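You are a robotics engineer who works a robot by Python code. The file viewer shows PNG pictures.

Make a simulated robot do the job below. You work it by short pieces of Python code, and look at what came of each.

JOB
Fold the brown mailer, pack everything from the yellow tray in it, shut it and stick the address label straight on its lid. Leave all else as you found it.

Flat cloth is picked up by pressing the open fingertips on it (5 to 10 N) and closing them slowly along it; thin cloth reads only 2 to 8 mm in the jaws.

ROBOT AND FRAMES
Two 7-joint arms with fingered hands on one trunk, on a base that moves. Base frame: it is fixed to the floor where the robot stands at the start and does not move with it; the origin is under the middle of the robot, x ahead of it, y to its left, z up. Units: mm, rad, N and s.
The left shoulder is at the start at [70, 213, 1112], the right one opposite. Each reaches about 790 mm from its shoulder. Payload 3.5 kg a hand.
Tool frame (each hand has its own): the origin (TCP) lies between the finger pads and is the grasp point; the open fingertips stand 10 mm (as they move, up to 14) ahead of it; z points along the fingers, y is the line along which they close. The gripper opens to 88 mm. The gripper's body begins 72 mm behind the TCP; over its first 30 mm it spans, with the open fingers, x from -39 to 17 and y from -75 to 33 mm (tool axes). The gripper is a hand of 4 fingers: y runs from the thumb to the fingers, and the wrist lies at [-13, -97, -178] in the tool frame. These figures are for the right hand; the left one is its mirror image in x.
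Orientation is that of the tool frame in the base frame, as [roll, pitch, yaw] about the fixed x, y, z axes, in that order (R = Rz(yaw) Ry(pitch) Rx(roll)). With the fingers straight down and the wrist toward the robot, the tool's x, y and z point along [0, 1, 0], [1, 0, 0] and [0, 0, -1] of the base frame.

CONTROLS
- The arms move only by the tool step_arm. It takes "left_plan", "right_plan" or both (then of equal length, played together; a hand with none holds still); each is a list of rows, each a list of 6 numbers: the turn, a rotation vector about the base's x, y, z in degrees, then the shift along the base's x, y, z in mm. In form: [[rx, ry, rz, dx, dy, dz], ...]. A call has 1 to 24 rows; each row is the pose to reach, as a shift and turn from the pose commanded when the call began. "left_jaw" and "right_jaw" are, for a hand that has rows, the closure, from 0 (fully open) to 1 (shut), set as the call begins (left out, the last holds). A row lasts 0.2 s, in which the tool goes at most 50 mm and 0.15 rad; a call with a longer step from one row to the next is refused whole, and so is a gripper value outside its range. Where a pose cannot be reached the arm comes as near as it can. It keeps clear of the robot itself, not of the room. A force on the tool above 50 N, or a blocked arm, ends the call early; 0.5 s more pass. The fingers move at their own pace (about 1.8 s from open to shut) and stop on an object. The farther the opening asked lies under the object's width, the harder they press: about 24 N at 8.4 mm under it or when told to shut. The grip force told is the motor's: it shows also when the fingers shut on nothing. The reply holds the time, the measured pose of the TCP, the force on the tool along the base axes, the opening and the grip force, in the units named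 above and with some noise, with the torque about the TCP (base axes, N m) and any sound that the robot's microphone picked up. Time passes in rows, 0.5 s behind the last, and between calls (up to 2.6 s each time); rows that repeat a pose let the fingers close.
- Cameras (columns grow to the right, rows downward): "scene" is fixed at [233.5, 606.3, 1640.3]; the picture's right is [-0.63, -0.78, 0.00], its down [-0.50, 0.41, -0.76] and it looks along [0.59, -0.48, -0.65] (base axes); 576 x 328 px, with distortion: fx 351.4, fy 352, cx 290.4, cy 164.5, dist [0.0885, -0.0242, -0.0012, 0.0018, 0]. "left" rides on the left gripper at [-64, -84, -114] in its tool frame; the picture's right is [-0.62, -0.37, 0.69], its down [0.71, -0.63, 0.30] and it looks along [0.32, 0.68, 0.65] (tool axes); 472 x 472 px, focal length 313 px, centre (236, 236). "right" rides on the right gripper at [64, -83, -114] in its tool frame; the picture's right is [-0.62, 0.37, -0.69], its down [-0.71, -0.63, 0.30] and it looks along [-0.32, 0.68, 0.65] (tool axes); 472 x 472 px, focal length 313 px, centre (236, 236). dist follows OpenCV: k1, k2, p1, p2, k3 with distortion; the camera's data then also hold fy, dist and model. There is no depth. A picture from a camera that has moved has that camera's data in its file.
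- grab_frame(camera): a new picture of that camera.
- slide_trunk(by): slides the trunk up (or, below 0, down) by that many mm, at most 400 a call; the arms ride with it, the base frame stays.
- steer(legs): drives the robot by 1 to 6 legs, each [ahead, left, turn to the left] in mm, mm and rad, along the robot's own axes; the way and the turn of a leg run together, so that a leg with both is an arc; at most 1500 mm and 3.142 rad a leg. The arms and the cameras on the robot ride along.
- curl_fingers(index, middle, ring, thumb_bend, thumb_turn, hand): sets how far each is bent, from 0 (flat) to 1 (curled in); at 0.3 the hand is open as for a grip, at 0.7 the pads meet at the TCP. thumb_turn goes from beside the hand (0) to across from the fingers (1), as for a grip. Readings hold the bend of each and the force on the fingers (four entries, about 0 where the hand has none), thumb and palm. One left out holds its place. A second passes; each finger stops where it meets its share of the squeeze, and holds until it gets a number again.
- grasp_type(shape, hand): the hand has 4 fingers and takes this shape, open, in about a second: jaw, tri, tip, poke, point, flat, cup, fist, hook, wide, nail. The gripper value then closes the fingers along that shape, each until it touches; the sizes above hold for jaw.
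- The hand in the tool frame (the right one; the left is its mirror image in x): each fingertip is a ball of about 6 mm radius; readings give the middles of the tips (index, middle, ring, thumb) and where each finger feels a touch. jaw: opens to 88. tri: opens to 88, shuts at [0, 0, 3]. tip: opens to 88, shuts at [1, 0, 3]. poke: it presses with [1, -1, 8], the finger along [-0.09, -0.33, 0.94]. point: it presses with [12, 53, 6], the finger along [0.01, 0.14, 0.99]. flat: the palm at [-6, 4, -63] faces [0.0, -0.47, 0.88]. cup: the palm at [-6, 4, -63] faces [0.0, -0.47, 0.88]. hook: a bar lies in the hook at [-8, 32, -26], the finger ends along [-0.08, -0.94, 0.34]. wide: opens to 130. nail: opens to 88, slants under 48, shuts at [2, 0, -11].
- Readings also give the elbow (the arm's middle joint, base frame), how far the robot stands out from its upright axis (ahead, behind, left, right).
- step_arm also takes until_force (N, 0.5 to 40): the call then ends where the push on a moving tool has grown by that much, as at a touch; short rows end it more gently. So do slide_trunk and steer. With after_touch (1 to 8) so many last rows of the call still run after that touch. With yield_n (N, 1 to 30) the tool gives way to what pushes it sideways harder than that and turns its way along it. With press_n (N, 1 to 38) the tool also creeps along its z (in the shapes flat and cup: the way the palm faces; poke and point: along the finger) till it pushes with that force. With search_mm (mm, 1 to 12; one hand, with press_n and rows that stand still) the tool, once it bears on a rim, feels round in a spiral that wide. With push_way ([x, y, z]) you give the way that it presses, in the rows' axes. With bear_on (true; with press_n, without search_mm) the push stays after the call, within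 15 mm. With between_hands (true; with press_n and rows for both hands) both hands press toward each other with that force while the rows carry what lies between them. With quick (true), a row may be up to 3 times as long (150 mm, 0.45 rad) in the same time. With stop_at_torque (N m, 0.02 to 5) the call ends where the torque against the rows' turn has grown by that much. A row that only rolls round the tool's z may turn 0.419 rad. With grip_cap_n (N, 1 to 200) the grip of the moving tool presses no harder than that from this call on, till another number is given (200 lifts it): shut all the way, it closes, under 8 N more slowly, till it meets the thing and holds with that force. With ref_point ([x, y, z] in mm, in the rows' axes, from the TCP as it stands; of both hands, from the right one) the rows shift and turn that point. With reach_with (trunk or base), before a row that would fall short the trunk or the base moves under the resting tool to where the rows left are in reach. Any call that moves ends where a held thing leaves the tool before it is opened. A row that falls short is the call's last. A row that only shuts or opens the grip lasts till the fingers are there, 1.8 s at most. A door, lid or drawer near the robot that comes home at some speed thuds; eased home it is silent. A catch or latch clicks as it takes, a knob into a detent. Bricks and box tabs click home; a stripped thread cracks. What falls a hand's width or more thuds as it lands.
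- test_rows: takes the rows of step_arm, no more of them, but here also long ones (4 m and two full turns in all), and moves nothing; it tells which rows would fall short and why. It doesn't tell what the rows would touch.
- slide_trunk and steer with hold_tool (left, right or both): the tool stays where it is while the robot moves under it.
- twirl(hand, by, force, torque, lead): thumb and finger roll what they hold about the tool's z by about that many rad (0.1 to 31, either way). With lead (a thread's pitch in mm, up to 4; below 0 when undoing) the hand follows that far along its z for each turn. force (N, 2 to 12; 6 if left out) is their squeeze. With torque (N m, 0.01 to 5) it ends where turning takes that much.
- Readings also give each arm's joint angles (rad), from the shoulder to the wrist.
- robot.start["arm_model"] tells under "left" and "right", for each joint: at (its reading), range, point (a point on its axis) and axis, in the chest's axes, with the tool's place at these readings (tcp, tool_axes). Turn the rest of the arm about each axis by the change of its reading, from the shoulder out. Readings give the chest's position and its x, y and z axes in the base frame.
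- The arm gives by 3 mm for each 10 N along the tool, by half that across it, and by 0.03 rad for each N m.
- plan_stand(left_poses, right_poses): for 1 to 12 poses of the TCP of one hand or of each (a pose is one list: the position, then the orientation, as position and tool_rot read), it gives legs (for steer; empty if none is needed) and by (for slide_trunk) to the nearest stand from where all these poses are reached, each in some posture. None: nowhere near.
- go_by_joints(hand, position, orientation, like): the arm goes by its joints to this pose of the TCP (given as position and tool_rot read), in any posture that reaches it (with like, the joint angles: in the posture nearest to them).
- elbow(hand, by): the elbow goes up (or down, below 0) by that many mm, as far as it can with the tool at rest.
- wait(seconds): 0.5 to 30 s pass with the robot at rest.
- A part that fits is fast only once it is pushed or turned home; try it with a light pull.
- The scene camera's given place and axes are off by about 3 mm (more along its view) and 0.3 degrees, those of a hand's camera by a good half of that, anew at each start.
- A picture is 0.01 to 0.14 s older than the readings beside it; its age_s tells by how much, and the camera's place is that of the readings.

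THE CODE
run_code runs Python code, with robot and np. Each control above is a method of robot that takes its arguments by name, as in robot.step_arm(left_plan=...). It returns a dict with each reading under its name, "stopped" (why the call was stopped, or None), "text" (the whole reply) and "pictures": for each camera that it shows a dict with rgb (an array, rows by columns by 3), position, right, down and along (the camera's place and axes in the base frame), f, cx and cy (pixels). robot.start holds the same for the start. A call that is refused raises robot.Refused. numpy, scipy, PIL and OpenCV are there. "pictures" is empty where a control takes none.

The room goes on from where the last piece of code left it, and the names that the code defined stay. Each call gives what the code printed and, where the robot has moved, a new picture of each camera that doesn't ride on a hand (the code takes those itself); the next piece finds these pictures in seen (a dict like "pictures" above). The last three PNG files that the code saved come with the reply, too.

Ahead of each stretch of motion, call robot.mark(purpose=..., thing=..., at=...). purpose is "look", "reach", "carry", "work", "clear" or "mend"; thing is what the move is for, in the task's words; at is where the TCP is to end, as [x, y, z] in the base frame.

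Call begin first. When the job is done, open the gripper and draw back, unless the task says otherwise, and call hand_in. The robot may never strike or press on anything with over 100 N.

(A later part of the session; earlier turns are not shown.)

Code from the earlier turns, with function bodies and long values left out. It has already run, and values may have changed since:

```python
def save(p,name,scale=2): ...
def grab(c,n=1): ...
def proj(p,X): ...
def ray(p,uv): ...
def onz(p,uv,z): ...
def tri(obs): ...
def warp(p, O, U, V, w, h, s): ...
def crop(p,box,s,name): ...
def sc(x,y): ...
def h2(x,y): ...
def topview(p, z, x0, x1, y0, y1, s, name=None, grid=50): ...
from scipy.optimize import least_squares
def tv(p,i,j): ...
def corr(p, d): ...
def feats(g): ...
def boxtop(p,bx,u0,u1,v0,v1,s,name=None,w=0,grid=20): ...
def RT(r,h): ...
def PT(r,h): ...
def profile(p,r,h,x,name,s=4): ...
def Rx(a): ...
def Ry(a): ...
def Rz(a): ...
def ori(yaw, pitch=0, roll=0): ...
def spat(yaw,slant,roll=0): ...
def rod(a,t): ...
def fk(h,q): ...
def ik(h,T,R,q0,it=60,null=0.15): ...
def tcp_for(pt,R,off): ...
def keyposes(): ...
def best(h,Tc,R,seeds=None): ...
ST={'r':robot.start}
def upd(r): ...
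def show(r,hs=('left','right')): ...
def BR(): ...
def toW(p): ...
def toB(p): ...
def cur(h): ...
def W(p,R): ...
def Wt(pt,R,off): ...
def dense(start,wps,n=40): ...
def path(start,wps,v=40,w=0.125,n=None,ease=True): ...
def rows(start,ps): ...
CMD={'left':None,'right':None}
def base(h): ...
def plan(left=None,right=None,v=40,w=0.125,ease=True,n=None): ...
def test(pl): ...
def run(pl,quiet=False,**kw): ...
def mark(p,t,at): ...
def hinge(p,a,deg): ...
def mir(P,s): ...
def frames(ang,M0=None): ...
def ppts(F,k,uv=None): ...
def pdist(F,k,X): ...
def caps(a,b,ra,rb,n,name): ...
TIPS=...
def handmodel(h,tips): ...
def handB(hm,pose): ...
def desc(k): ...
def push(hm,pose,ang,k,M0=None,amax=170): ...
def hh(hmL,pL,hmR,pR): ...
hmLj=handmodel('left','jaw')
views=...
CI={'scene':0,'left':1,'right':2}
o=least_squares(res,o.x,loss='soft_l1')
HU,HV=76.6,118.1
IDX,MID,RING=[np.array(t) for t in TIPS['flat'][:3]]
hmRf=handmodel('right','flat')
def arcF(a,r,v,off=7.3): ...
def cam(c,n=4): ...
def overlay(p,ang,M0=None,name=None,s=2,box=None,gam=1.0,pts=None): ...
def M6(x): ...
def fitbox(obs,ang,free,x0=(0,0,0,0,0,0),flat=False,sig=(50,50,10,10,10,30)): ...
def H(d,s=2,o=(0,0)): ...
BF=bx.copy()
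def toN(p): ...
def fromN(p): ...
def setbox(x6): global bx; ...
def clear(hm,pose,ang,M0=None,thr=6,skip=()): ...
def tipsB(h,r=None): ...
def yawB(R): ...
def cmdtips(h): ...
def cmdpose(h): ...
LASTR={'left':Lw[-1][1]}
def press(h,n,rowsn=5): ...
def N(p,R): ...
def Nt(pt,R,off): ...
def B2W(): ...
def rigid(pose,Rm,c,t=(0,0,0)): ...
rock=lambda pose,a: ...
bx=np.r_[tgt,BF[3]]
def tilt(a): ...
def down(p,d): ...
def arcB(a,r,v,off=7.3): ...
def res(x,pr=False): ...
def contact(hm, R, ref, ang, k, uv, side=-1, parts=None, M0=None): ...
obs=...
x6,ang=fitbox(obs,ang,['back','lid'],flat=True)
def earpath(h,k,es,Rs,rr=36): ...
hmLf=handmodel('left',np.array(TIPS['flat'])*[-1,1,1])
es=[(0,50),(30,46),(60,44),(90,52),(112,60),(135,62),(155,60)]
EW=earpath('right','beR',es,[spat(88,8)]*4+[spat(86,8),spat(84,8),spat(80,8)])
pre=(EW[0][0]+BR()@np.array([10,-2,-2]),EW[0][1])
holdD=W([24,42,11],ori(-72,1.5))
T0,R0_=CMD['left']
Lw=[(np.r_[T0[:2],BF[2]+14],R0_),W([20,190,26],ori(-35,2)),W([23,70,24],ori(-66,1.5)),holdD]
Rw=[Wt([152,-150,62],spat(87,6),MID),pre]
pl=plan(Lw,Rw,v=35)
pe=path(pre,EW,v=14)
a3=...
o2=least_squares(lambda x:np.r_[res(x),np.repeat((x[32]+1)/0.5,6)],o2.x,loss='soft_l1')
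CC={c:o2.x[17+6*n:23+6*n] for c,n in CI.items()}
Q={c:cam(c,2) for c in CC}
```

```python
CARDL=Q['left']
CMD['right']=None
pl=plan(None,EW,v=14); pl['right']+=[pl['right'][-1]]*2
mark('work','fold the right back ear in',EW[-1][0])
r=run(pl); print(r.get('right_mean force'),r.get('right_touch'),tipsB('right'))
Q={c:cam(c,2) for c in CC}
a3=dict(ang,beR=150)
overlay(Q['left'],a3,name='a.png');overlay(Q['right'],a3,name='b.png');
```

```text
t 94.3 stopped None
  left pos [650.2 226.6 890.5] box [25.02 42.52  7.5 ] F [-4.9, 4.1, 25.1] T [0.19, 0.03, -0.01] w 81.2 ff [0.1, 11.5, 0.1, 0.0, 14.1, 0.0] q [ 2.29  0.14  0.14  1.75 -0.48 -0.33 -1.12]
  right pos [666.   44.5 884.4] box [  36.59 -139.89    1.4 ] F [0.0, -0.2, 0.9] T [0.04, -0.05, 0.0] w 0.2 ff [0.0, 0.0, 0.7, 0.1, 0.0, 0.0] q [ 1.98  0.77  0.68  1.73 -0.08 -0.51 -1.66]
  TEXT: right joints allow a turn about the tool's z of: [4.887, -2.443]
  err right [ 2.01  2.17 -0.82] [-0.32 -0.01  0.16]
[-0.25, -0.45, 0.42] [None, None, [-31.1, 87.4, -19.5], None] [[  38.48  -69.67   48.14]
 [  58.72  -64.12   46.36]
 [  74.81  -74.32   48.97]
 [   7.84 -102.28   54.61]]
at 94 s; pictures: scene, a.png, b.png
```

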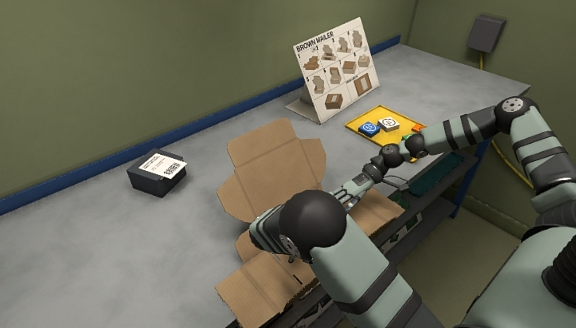

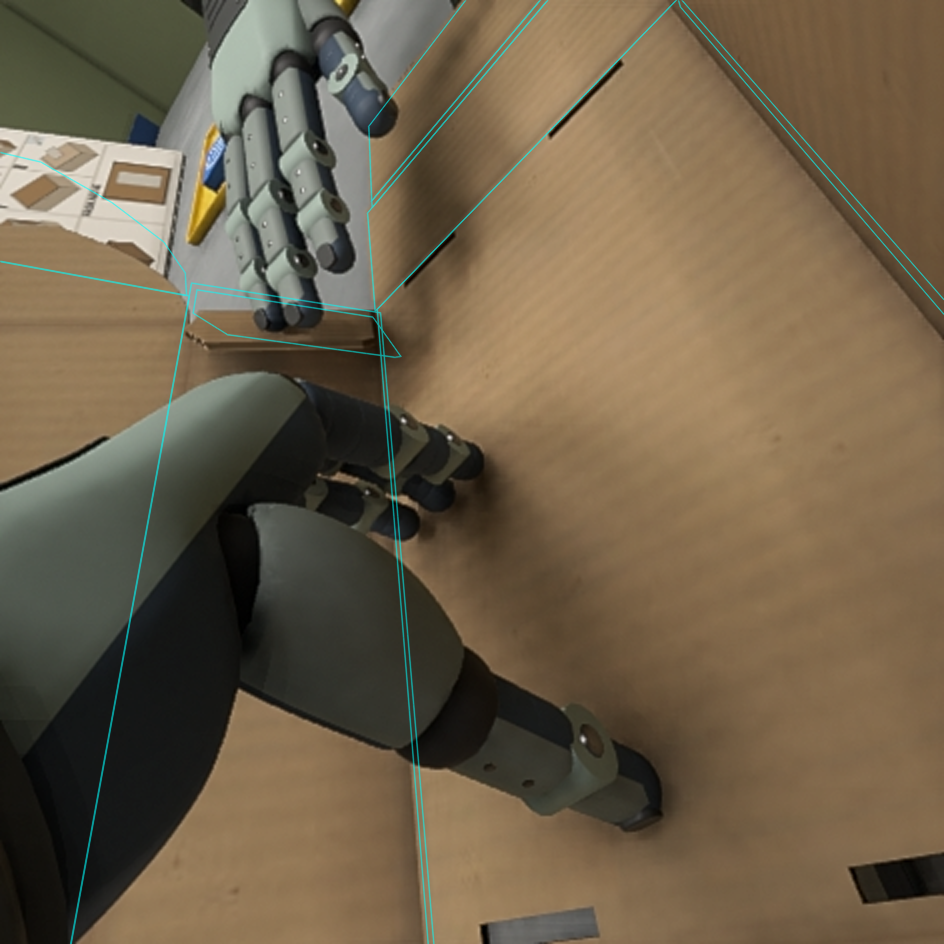

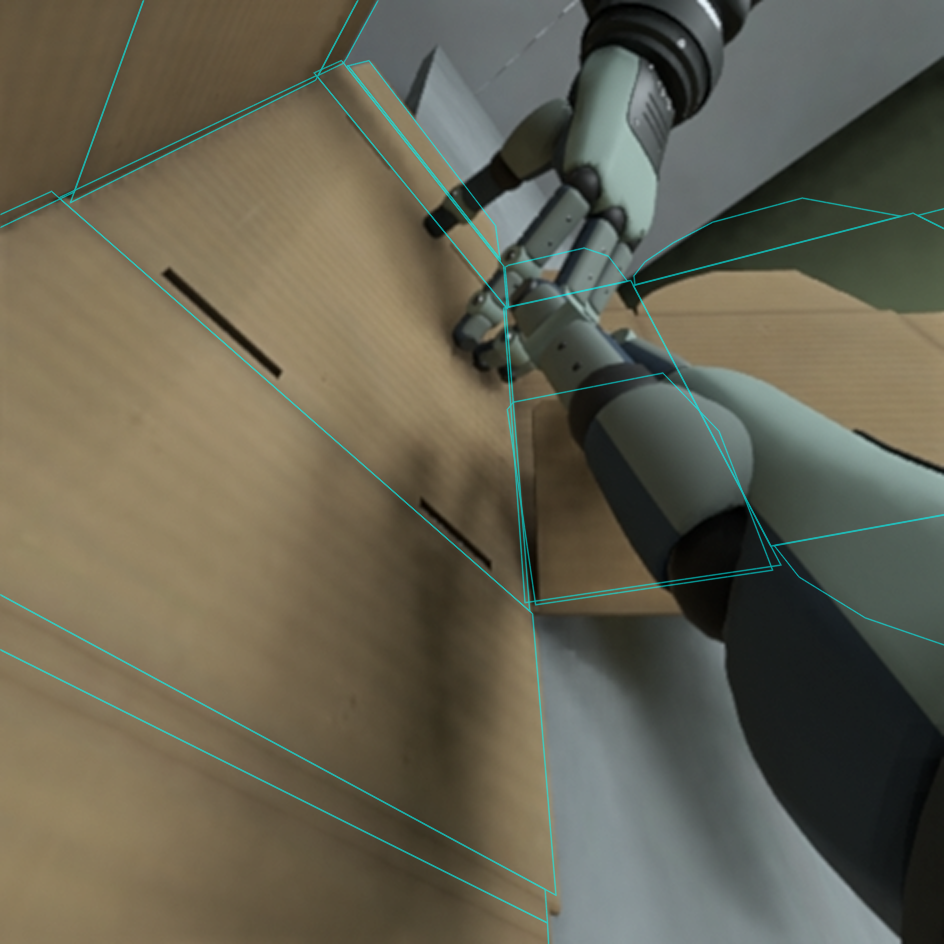

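```python
obs=[(Q['left'],H({'sR1':(430,260),'sR2':(586,99),'be0R':(373,342),'be1R':(208,345),'be2R':(188,333)})),
(Q['right'],H({'sR1':(456,535),'sR2':(222,322),'be0R':(533,410),'dL':(637,312),'dmL':(795,270)}))]
x6,a3=fitbox(obs,dict(ang,back=56,beR=148),['back','beR','lid'],flat=True)
a4=dict(a3,back=a3['back']-3,beR=166)
p=contact(hmRf,spat(79,8),MID,a4,'beR',(HU+36,-(115+58))); print(toB(p[0])-toB(base('right')[0]),clear(hmRf,p,a4,thr=5))
```

```text
resid be2R [-2.03 -0.39]
  resid sR2 [0.23 2.37]
  resid dL [0.85 2.71]
  resid dmL [-40.13  -0.14]
pose [ 2.05 -2.62  0.01 -0.    0.   -0.76] {'front': 77, 'back': 52.0, 'lid': 4.5, 'beR': 147.4}
[19.52  4.93 -3.18] ['beR:ring -0@(123,-160)']
at 94 s; pictures: none, as the robot has not moved
```

```python
setbox([x6[0]*.6,x6[1]*.6,0,0,0,x6[5]*.6]); ang['beR']=82
es=[(0,50),(30,46),(60,44),(90,52),(112,58),(133,60),(150,58)]
EF=earpath('right','feR',es,[spat(84,8),spat(86,8),spat(88,8),spat(92,8),spat(97,8),spat(103,8),spat(108,8)],rr=34)
pre=(EF[0][0]+BR()@np.array([-10,-2,-1]),EF[0][1])
Rw=[Wt([40,-92,54],spat(84,8),MID),Wt([30,-150,50],spat(86,8),MID),Wt([-30,-200,42],spat(86,8),MID),Wt([-100,-204,34],spat(85,8),MID),Wt([-122,-188,30],spat(84,8),MID),pre]
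pl=plan(None,Rw,v=35); a3=dict(ang)
for p in pl['right'][2:]: print(toB(p[0]+p[1]@MID).round(),clear(hmRf,p,ang,thr=10))
pe=path(pre,EF,v=14)
for p in pe:
    a3,who=push(hmRf,p,a3,'feR'); print(toB(p[0]+p[1]@MID).round(),a3.get('feR'),who,clear(hmRf,p,a3,thr=6,skip=('feR',)),hh(hmLj,holdD,hmRf,p))
t=test({'right':pl['right']+pe})
```

```text
blank in bench frame [-80.42  31.16   0.  ] -2.3222632034401554
[  31. -144.   51.] []
[  16. -172.   47.] []
[  -9. -193.   44.] []
[ -41. -201.   41.] []
[ -73. -203.   37.] []
[-104. -203.   33.] []
[-122. -181.   28.] []
[-118. -167.   25.] ['feR:ring 10@(-113,-190)']
[-110. -165.   26.] None None [] index-ring 200
[ -97. -164.   28.] 10 feR:ring@(-107,-173) [] index-ring 192
[ -85. -164.   32.] 23 feR:ring@(-107,-175) [] index-ring 185
[ -73. -163.   35.] 34 feR:ring@(-107,-177) [] index-ring 177
[ -62. -155.   37.] 46 feR:ring@(-107,-177) [] index-ring 166
[ -53. -146.   39.] 59 feR:ring@(-107,-177) [] index-ring 153
[ -44. -137.   41.] 72 feR:middle@(-111,-161) [] index-ring 141
[ -36. -127.   43.] 85 feR:middle@(-111,-165) [] index-ring 129
[ -31. -116.   44.] 97 feR:middle@(-110,-169) [] index-ring 116
[ -29. -103.   45.] 110 feR:middle@(-110,-173) [] index1-ring 102
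[-32. -90.  44.] 123 feR:middle@(-111,-174) [] index1-ring 89
[-39. -77.  42.] 141 feR:index@(-115,-154) [] index1-ring 79
[-45. -72.  41.] 151 feR:index@(-115,-153) [] index1-ring 78
23 rows: every row is in reach
right fingertips at the last pose, as now bent (base frame): [[568.0, 97.0, 924.0], [583.0, 112.0, 922.0], [603.0, 110.0, 925.0], [558.0, 54.0, 930.0]]
at 94 s; pictures: scene
```

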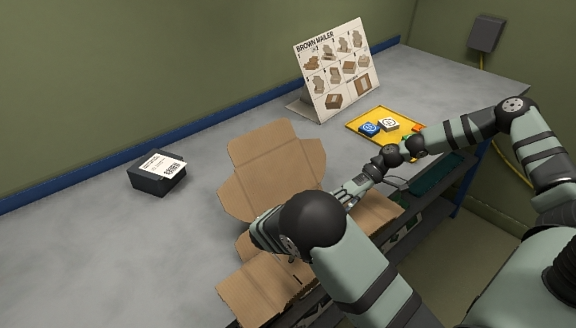

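```python
mark('reach','right front ear',pre[0])
r=run(pl,quiet=True); Qa=cam('left',2)
mark('work','fold the right front ear in',EF[-1][0])
r=run({'right':pe+[pe[-1]]*1}); print(r.get('right_touch'),tipsB('right'))
Q={c:cam(c,2) for c in CC}
a3=dict(ang,feR=145,front=70)
overlay(Qa,ang,name='a.png');overlay(Q['left'],a3,name='b.png');overlay(Q['right'],a3,name='c.png');
```

```text
t 100.2 stopped None
  left pos [650.2 223.8 892.1] box [23.39 41.48  9.1 ] F [-3.8, 3.6, 26.4] T [0.27, 0.04, 0.05] w 78.2 ff [0.1, 11.5, 0.0, 0.0, 14.9, 0.0] q [ 2.29  0.14  0.14  1.75 -0.48 -0.32 -1.13]
  right pos [601.1  32.8 878. ] box [ -28.6  -148.75   -5.  ] F [0.0, -1.7, 0.2] T [0.04, 0.04, -0.01] w 0.2 ff [0.8, 0.1, 0.1, 0.0, 0.0, 0.1] q [ 2.01  0.68  0.55  1.68 -0.15 -0.9  -1.9 ]
  TEXT: right joints allow a turn about the tool's z of: [5.76, -1.92]
  err right [ 1.22 -0.44  0.09] [-0.12 -0.1   0.01]
[[14.2, 86.1, -19.4], None, None, None] [[ -59.71  -85.91   41.95]
 [ -43.08  -73.95   34.12]
 [ -24.51  -74.17   39.43]
 [ -71.54 -129.08   48.3 ]]
at 100 s; pictures: scene, a.png, b.png, c.png
```

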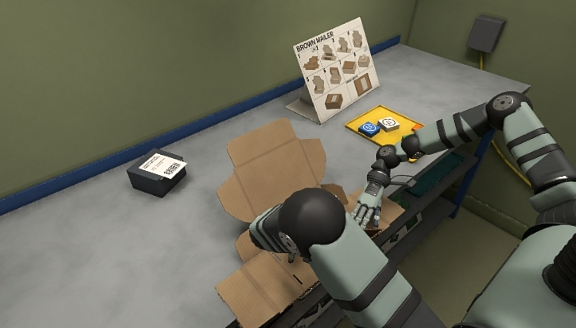

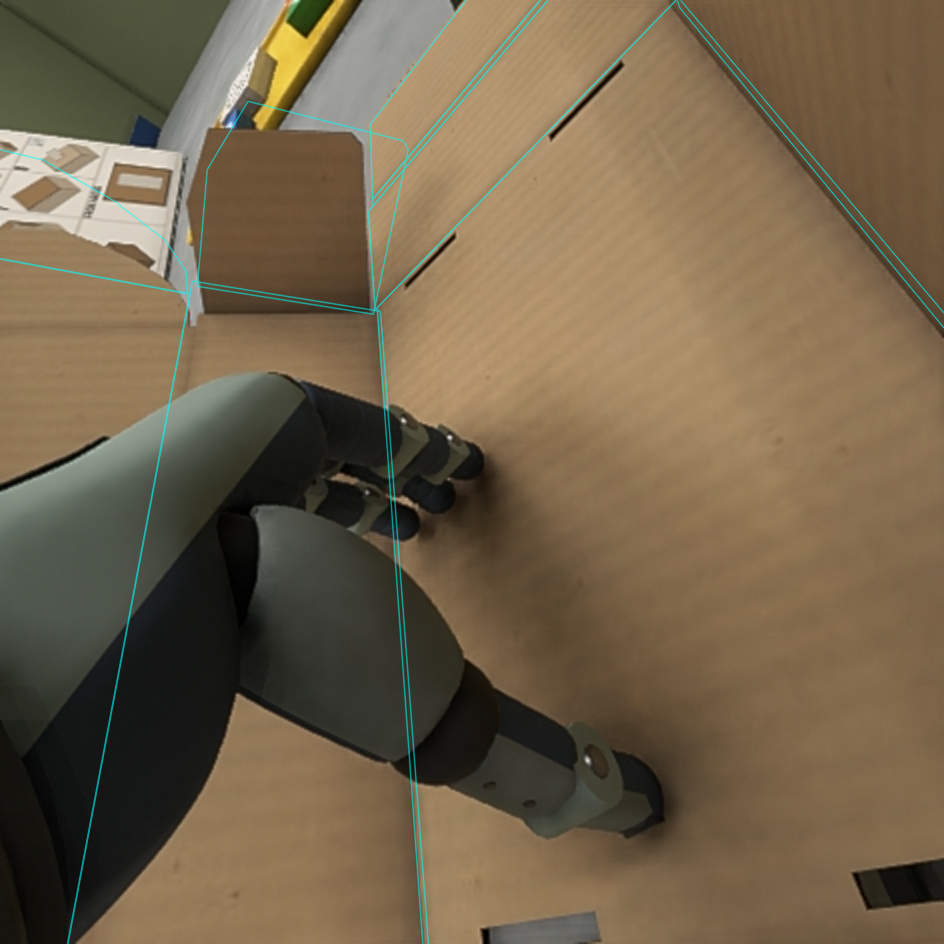

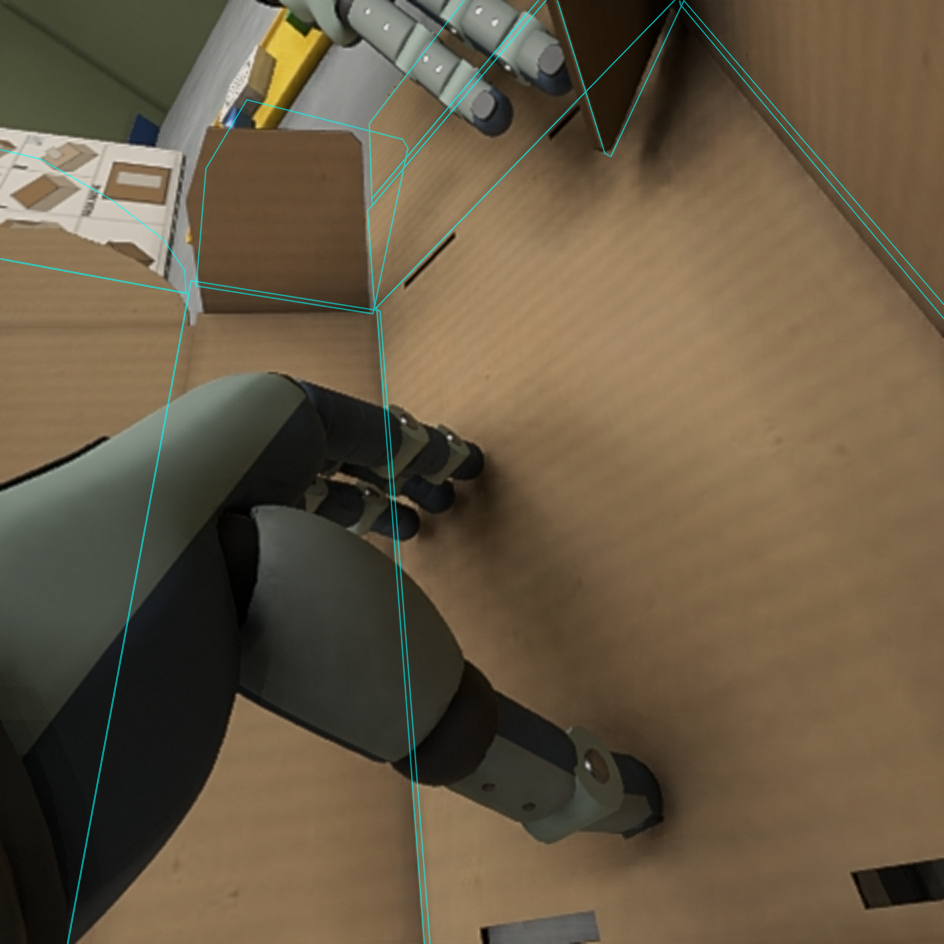

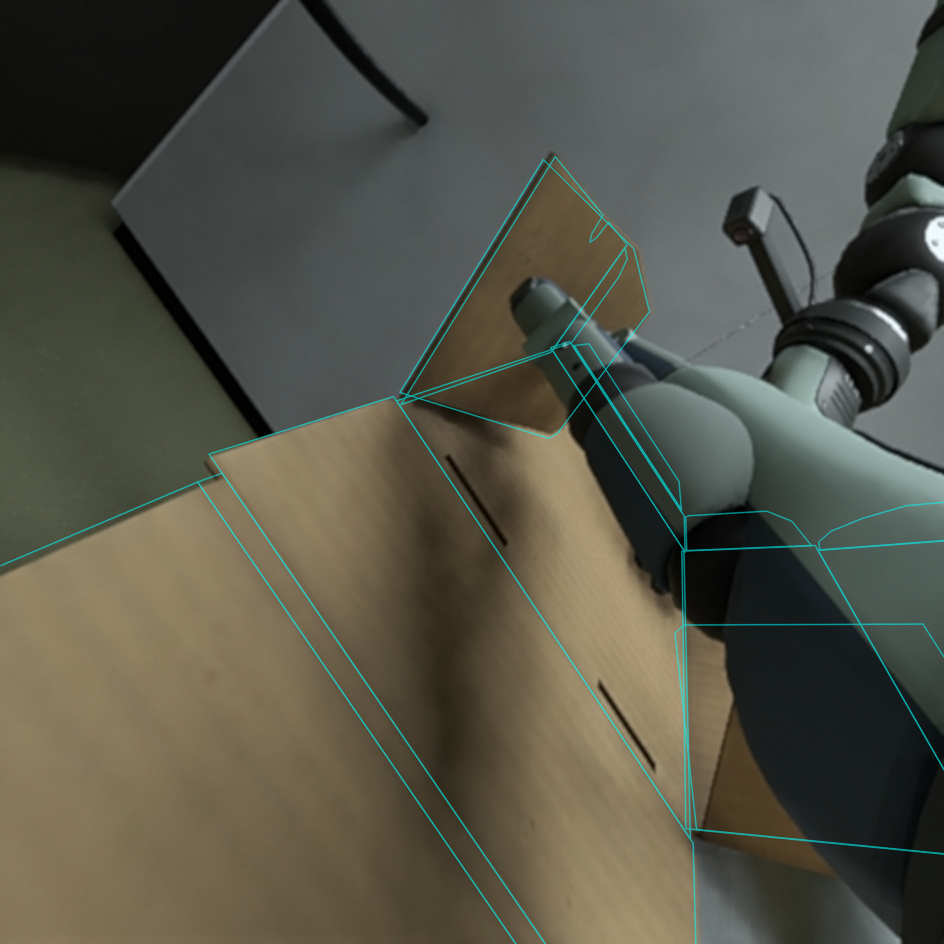

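```python
obs=[(Q['left'],H({'sR1':(430,260),'be0R':(363,137),'be1R':(207,127),'be2R':(187,200),'dR':(190,322),('feR',-80,-186.5):(609,155)})),
(Q['right'],H({'sR1':(627,725),'sR2':(477,500),'wR':(553,155),'fe0R':(549,434)}))]
x6,a3=fitbox(obs,dict(ang,back=53,beR=65,feR=145,front=70),['back','beR','front','feR'],flat=True)
mark('work','hold the right front ear to set its crease',cur('right')[0])
for i in range(2):
    r=upd(robot.wait(seconds=5)); print(r['clock'],r['right_finger forces'],r['right_mean force'],r['right_fingertips'][0],r['left_finger forces'])
Q={c:cam(c,2) for c in CC}
overlay(Q['left'],a3,M6(x6),name='b.png');overlay(Q['right'],a3,M6(x6),name='c.png');
```

```text
pose [ 0.33 -0.4   0.   -0.01  0.    0.08] {'front': 69.3, 'back': 52.5, 'lid': 2.5, 'beR': 79.7, 'feR': 146.1}
105.2 [0.8, 0.0, 0.1, 0.1, 0.1, 0.0] [0.51, -0.44, 0.19] [10.1, 80.4, -22.1] [0.0, 13.0, 0.1, 0.0, 12.8, 0.1]
110.2 [0.7, 0.0, 0.1, 0.0, 0.0, 0.1] [0.65, -0.33, 0.31] [10.4, 79.2, -17.7] [0.2, 11.2, 0.1, 0.0, 13.7, 0.0]
at 110 s; pictures: scene, b.png, c.png
```

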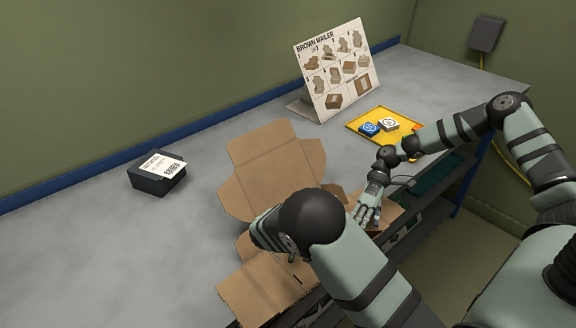

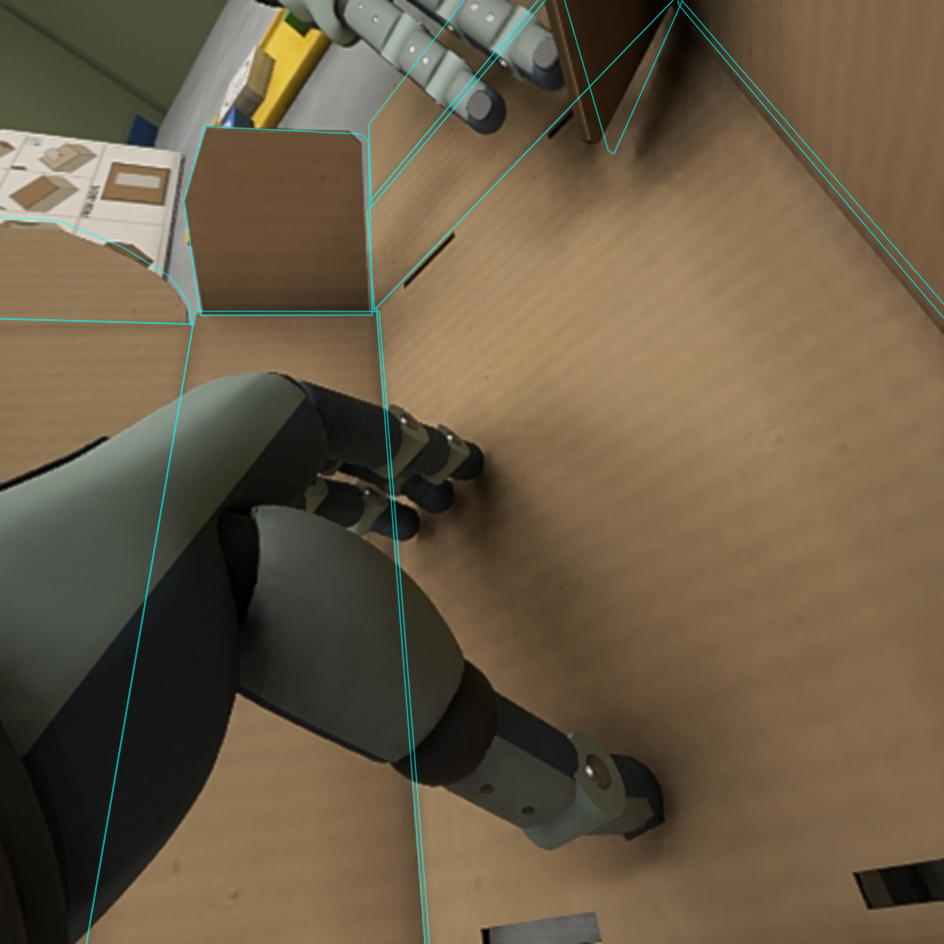

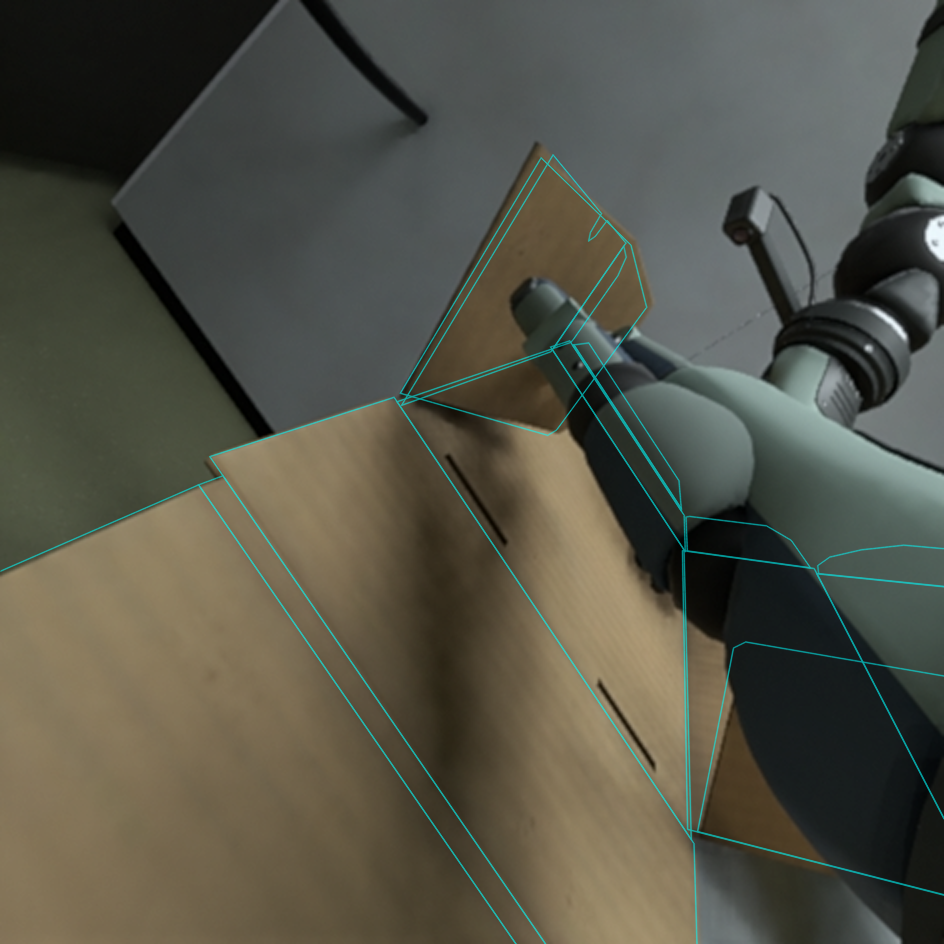

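```python
setbox(x6); ang.update(front=67,back=52.5,beR=80,feR=80)
hmRj=handmodel('right','jaw'); CMD['right']=None
top=W([50,-135,118],ori(86,0))
Rw=[Wt([-26,-100,42],spat(100,8),MID),Wt([-16,-150,58],spat(94,10),MID),Wt([5,-140,118],spat(90,18),MID),top]
pl=plan(None,Rw,v=35); t=test(pl); hmL=handmodel('left',ST['r']['left_fingertips']); hL=cur('left')
for p in pl['right']: print(toB(p[0]+p[1]@MID).round(),clear(hmRf,p,ang,thr=10),hh(hmL,hL,hmRf,p))
Rw2=[W([54,-126,60],ori(87,0)),W([54,-124,30],ori(87,0)),W([42,-123,21],ori(85,0)),W([28,-122,15],ori(82,0)),W([14,-121,10],ori(80,1))]
ps=path(top,Rw2,v=10); a3=dict(ang)
for p in ps:
    X=handB(hmRj,p)
    while a3['back']<92 and (pdist(frames(a3),'beR',X)[0]-hmRj[1]).min()<0: a3['back']+=1
    print(toB(p[0]).round(),a3['back'],clear(hmRj,p,a3,thr=7),hh(hmL,hL,hmRj,p))
test({'right':pl['right']+ps});
```

```text
blank in bench frame [-80.11  30.75   0.  ] -2.2429284765332373
10 rows: every row is in reach
right fingertips at the last pose, as now bent (base frame): [[674.0, 129.0, 1020.0], [693.0, 135.0, 1012.0], [711.0, 130.0, 1020.0], [648.0, 99.0, 1039.0]]
[-35. -82.  41.] ['feR:index -8@(-112,-164)'] index1-ring 81
[ -24. -110.   43.] ['feR:middle -7@(-101,-187)'] index1-ring 104
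[ -19. -139.   50.] ['feR:middle 4@(-101,-191)'] middle1-ring 132
[ -12. -149.   72.] [] middle1-middle 141
[  -4. -145.   98.] [] middle1-middle 142
[   8. -138.  121.] [] middle1-middle 142
[  26. -115.  131.] [] middle1-middle 125
[ 43. -88. 135.] [] middle1-middle 106
[ 59. -60. 136.] [] middle1-middle 88
[ 66. -47. 135.] [] palm-middle 80
[  51. -134.  113.] 52.5 [] middle1-index 87
[  52. -132.  103.] 52.5 [] middle1-index 80
[  52. -130.   94.] 52.5 [] middle1-index 73
[  53. -129.   85.] 52.5 [] middle1-index 67
[  54. -128.   75.] 52.5 [] middle1-index 62
[  54. -127.   65.] 52.5 [] middle1-index 58
[  54. -126.   56.] 52.5 [] middle1-index 55
[  54. -125.   46.] 52.5 [] middle1-index 54
[  54. -124.   37.] 52.5 [] middle1-middle 52
[  53. -124.   27.] 52.5 ['beR:palm 4@(150,-190)'] middle1-middle 49
[  45. -123.   22.] 56.5 ['beR:palm 0@(147,-188)'] middle1-middle1 46
[  36. -123.   18.] 70.5 ['beR:palm 0@(157,-156)'] middle1-middle1 45
[  27. -122.   15.] 81.5 ['base:middle 6@(43,-74)', 'beR:palm 0@(158,-148)'] middle1-middle1 45
[  18. -121.   11.] 90.5 ['base:middle 3@(35,-73)', 'beR:palm 0@(160,-144)', 'outR:thumb 4@(10,-171)', 'bench:middle 5'] middle1-middle1 46
[  14. -121.   10.] 92.5 ['base:middle 2@(32,-73)', 'beR:palm 0@(159,-145)', 'outR:thumb 2@(5,-170)', 'bench:middle 4'] middle1-middle1 47
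25 rows: every row is in reach
right fingertips at the last pose, as now bent (base frame): [[646.0, 142.0, 913.0], [665.0, 146.0, 905.0], [683.0, 139.0, 913.0], [617.0, 115.0, 932.0]]
at 110 s; pictures: scene
```

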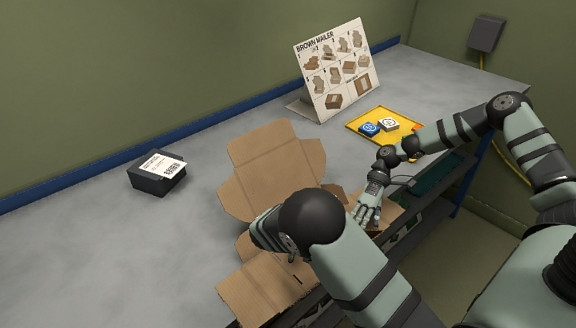

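```python
mark('reach','right back ear, to hold the back wall upright',top[0])
r=run(pl,quiet=True)
r=upd(robot.grasp_type(shape='jaw',hand='right')); CMD['right']=None
r=run(plan(None,[W([54,-126,60],ori(87,0)),W([55,-124,33],ori(87,0))],v=30),right_jaw=0.0); print(r['right_fingertips'])
Q={c:cam(c,2) for c in CC}
overlay(Q['left'],ang,name='b.png');overlay(Q['right'],ang,name='c.png');
```

```text
t 115.2 stopped None
  left pos [650.4 223.9 892.4] box [23.32 41.95  9.4 ] F [-2.4, 4.5, 25.6] T [0.0, -0.08, 0.02] w 78.3 ff [0.1, 13.8, 0.1, 0.0, 12.0, 0.1] q [ 2.29  0.14  0.14  1.75 -0.49 -0.32 -1.13]
  right pos [686.5  58.1 916.4] box [  56.67 -124.43   33.4 ] F [-0.3, -0.1, 0.0] T [0.01, -0.03, -0.02] w 83.8 ff [0.0, 0.0, 0.1, 0.0, 0.0, 0.0] q [ 2.17  0.44  0.59  1.56  0.1  -0.67 -1.54]
  TEXT: right joints allow a turn about the tool's z of: [2.793, -2.793]
  err right [ 1.67 -0.43  0.4 ] [-0.27 -0.28 -0.16]
[[5.3, 50.2, 2.4], [-8.6, 51.3, 3.0], [-23.4, 51.2, 0.1], [0.3, -50.3, 1.1]]
at 115 s; pictures: scene, b.png, c.png
```

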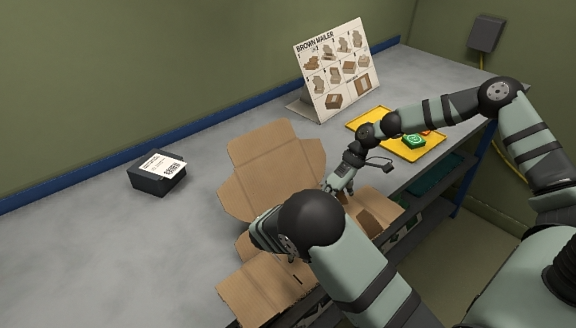

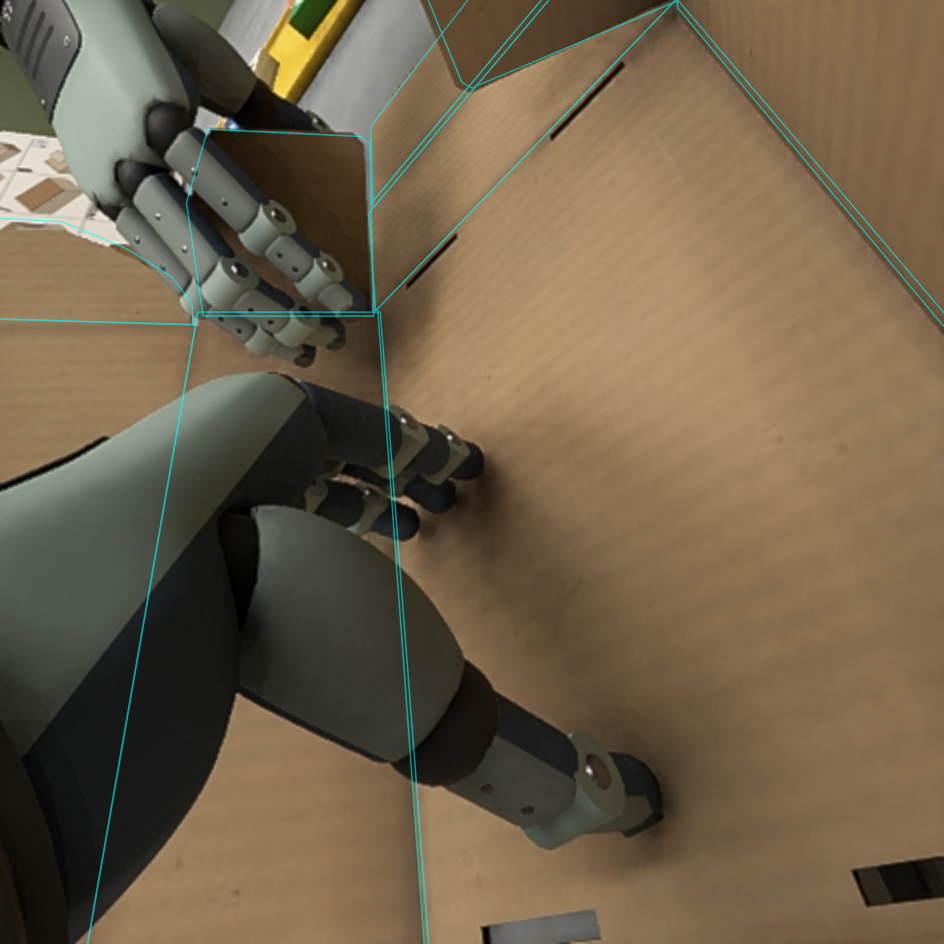

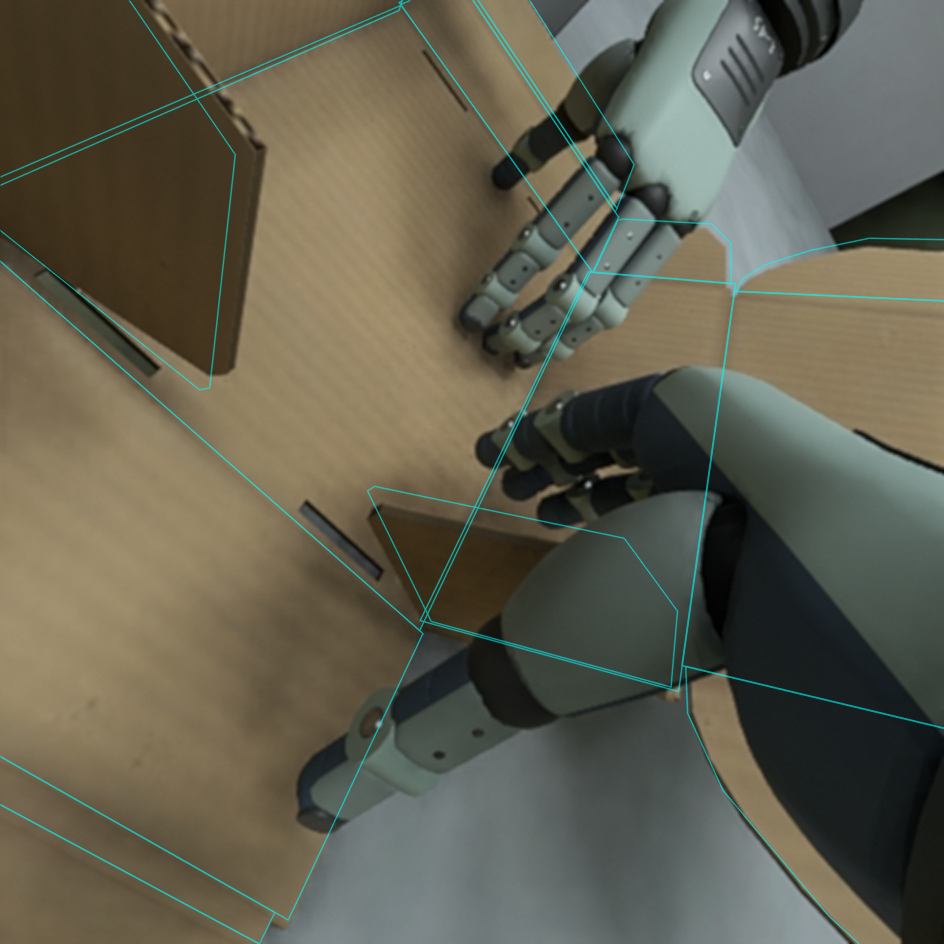

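```python
CMD['right']=None
Rw=[W([54,-126,26],ori(87,0)),W([39,-125,21],ori(86,0)),W([23,-124,16],ori(84,0)),W([9,-123,11],ori(82,1))]
pl=plan(None,Rw,v=8); mark('work','pull the back wall upright by its right ear',Rw[-1][0])
r=run(pl); print(r.get('right_touch'))
Q={c:cam(c,2) for c in CC}; a3=dict(ang,back=85,beR=85)
overlay(Q['left'],a3,name='a.png');overlay(Q['right'],a3,name='b.png');overlay(Q['scene'],a3,name='c.png',s=5,box=(180,100,420,328));
```

```text
t 117.3 stopped None
  left pos [650.3 223.6 892.1] box [23.22 41.65  9.1 ] F [-2.1, 3.9, 25.5] T [0.15, -0.01, 0.01] w 77.9 ff [0.1, 12.2, 0.1, 0.1, 13.3, 0.0] q [ 2.29  0.14  0.14  1.75 -0.48 -0.32 -1.12]
  right pos [638.7  57.2 894.6] box [   8.86 -124.53   11.6 ] F [-0.4, -0.6, -0.1] T [0.0, 0.0, 0.01] w 83.8 ff [0.1, 0.0, 0.0, 0.0, 0.1, 0.0] q [ 2.21  0.53  0.58  1.83  0.12 -0.43 -1.5 ]
  TEXT: right joints allow a turn about the tool's z of: [3.142, -2.269]
  err right [-0.14 -1.53  0.6 ] [ 0.03  0.17 -0.15]
None
at 117 s; pictures: scene, a.png, b.png, c.png
```

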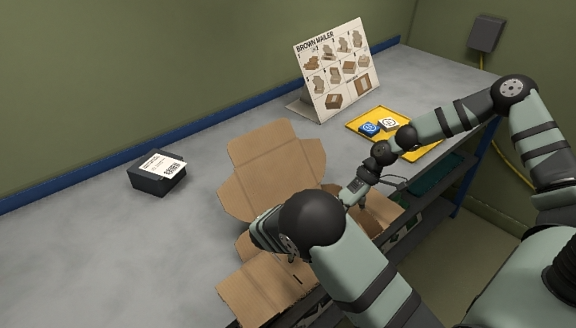

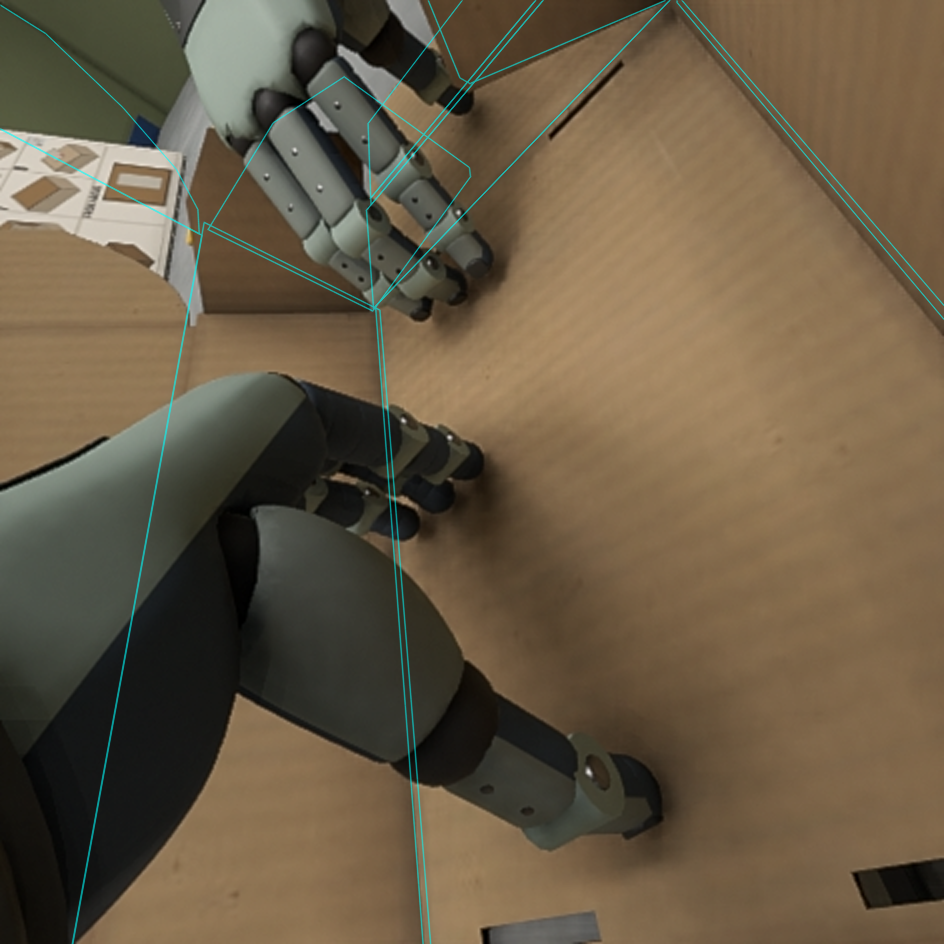

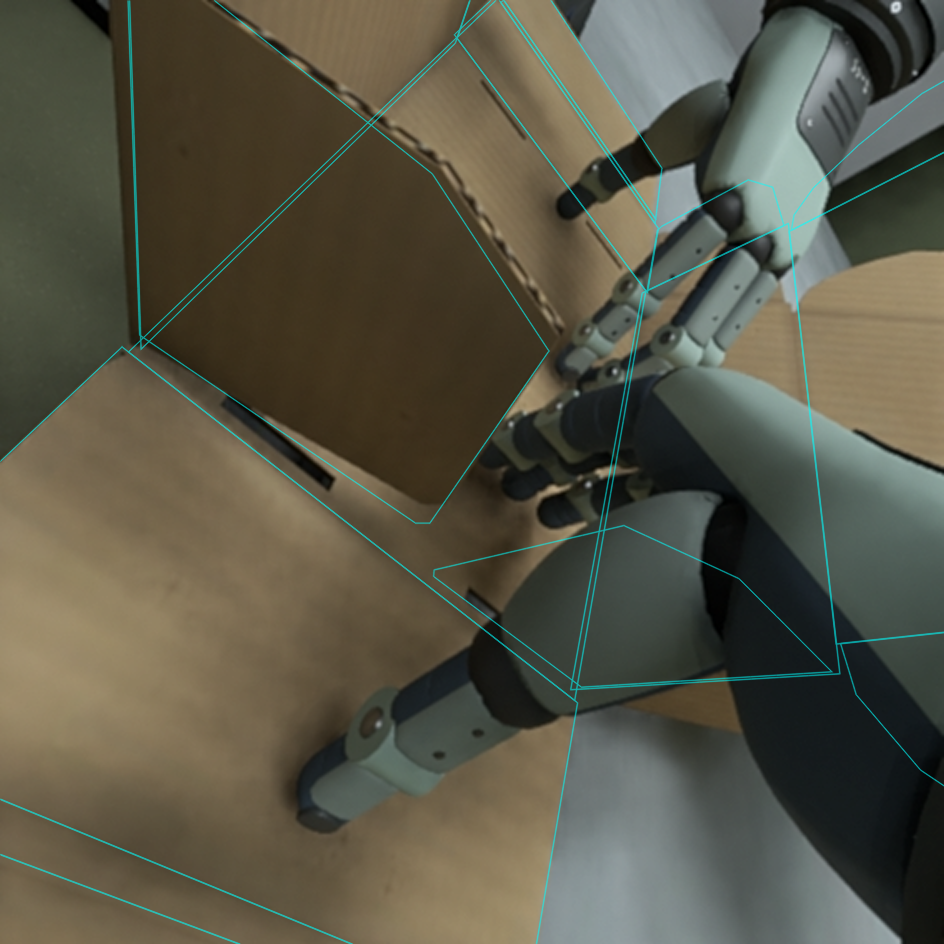

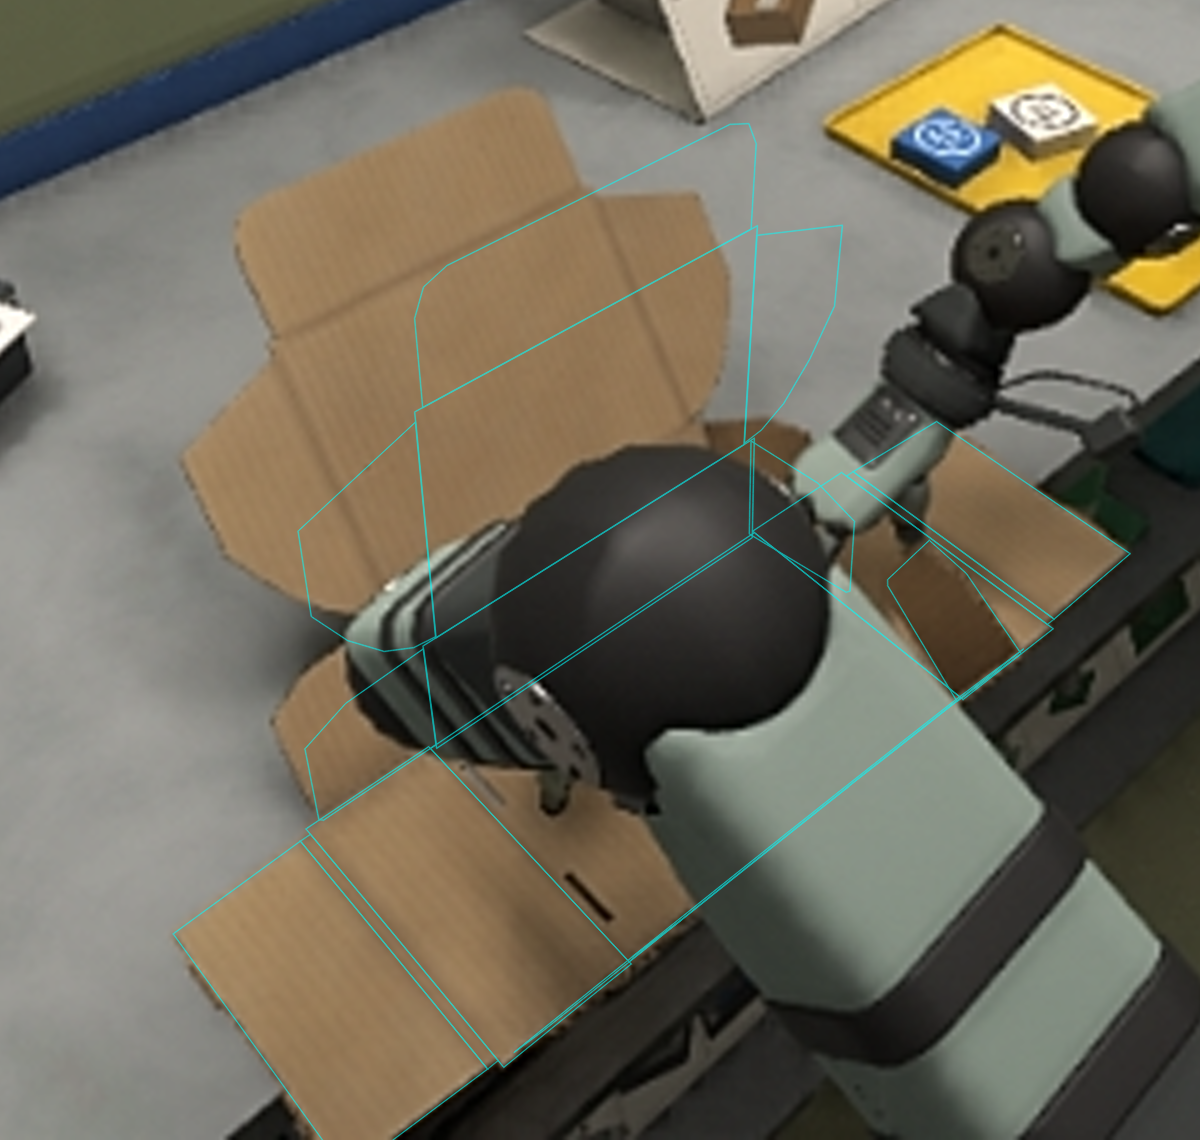

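```python
CMD['right']=None
def earpt(a,e,l=52,r_=15):
    return ppts(frames(dict(ang,back=a,beR=e)),'beR',(HU+r_,-(115+l)))[0]
PIN=np.array([2.5,0,3.])
Rp=ori(85,0); pp=earpt(52.5,79)+[0,-1.3,0]; print(pp)
Rw=[W([10,-124,30],ori(84,0)),W([28,-124,45],Rp),Wt(pp,Rp,PIN)]
pl=plan(None,Rw,v=16)
for p in pl['right']: print(toB(p[0]).round(),clear(hmRj,p,dict(ang,feR=84),thr=8))
mark('mend','pinch the right back ear',Rw[-1][0])
r=run(pl,grip_cap_n=12)
r=upd(robot.curl_fingers(index=0.8,middle=0.38,ring=0.38,thumb_bend=0.8,thumb_turn=1.0,hand='right')); show(r,('right',)); print(r['right_bend'],r['right_fingertips'],r.get('right_touch'))
Q={c:cam(c,2) for c in CC}
overlay(Q['left'],ang,name='a.png');overlay(Q['right'],ang,name='b.png',gam=0.7);
```

```text
[  45.11 -125.03   41.79]
[   9. -124.   20.] ['beR:palm 7@(125,-201)']
[  12. -124.   35.] []
[  25. -124.   44.] []
[  41. -125.   45.] []
[  48. -125.   45.] []
t 118.7 stopped None
  left pos [650.5 223.6 892. ] box [23.42 41.65  9.  ] F [-2.1, 3.9, 24.5] T [0.03, -0.07, 0.02] w 77.5 ff [0.1, 13.6, 0.1, 0.0, 11.5, 0.0] q [ 2.29  0.14  0.14  1.75 -0.48 -0.32 -1.12]
  right pos [675.9  59.4 925. ] box [  46.09 -122.95   42.  ] F [0.4, 0.7, -0.1] T [0.0, 0.03, -0.03] w 83.8 ff [0.0, 0.0, 0.0, 0.0, 0.0, 0.0] q [ 2.21  0.46  0.6   1.63  0.12 -0.63 -1.5 ]
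  TEXT: right joints allow a turn about the tool's z of: [2.793, -2.618]
  err right [-1.5   2.29 -2.79] [ 0.26 -0.02  0.01]
t 120.0 stopped None
  right pos [675.8  59.3 925.1] box [  45.99 -123.05   42.1 ] F [-0.5, -0.3, -0.2] T [0.03, -0.04, -0.01] w 25.8 ff [0.1, 0.1, 0.0, 0.0, 0.0, 0.1] q [ 2.21  0.46  0.6   1.64  0.12 -0.63 -1.5 ]
[0.5, 0.38, 0.38, 0.67, 1.0] [[7.0, 24.2, 6.1], [-9.2, 42.1, 2.9], [-23.2, 42.5, -0.3], [-1.3, -15.2, 4.5]] None
at 120 s; pictures: scene, a.png, b.png
```

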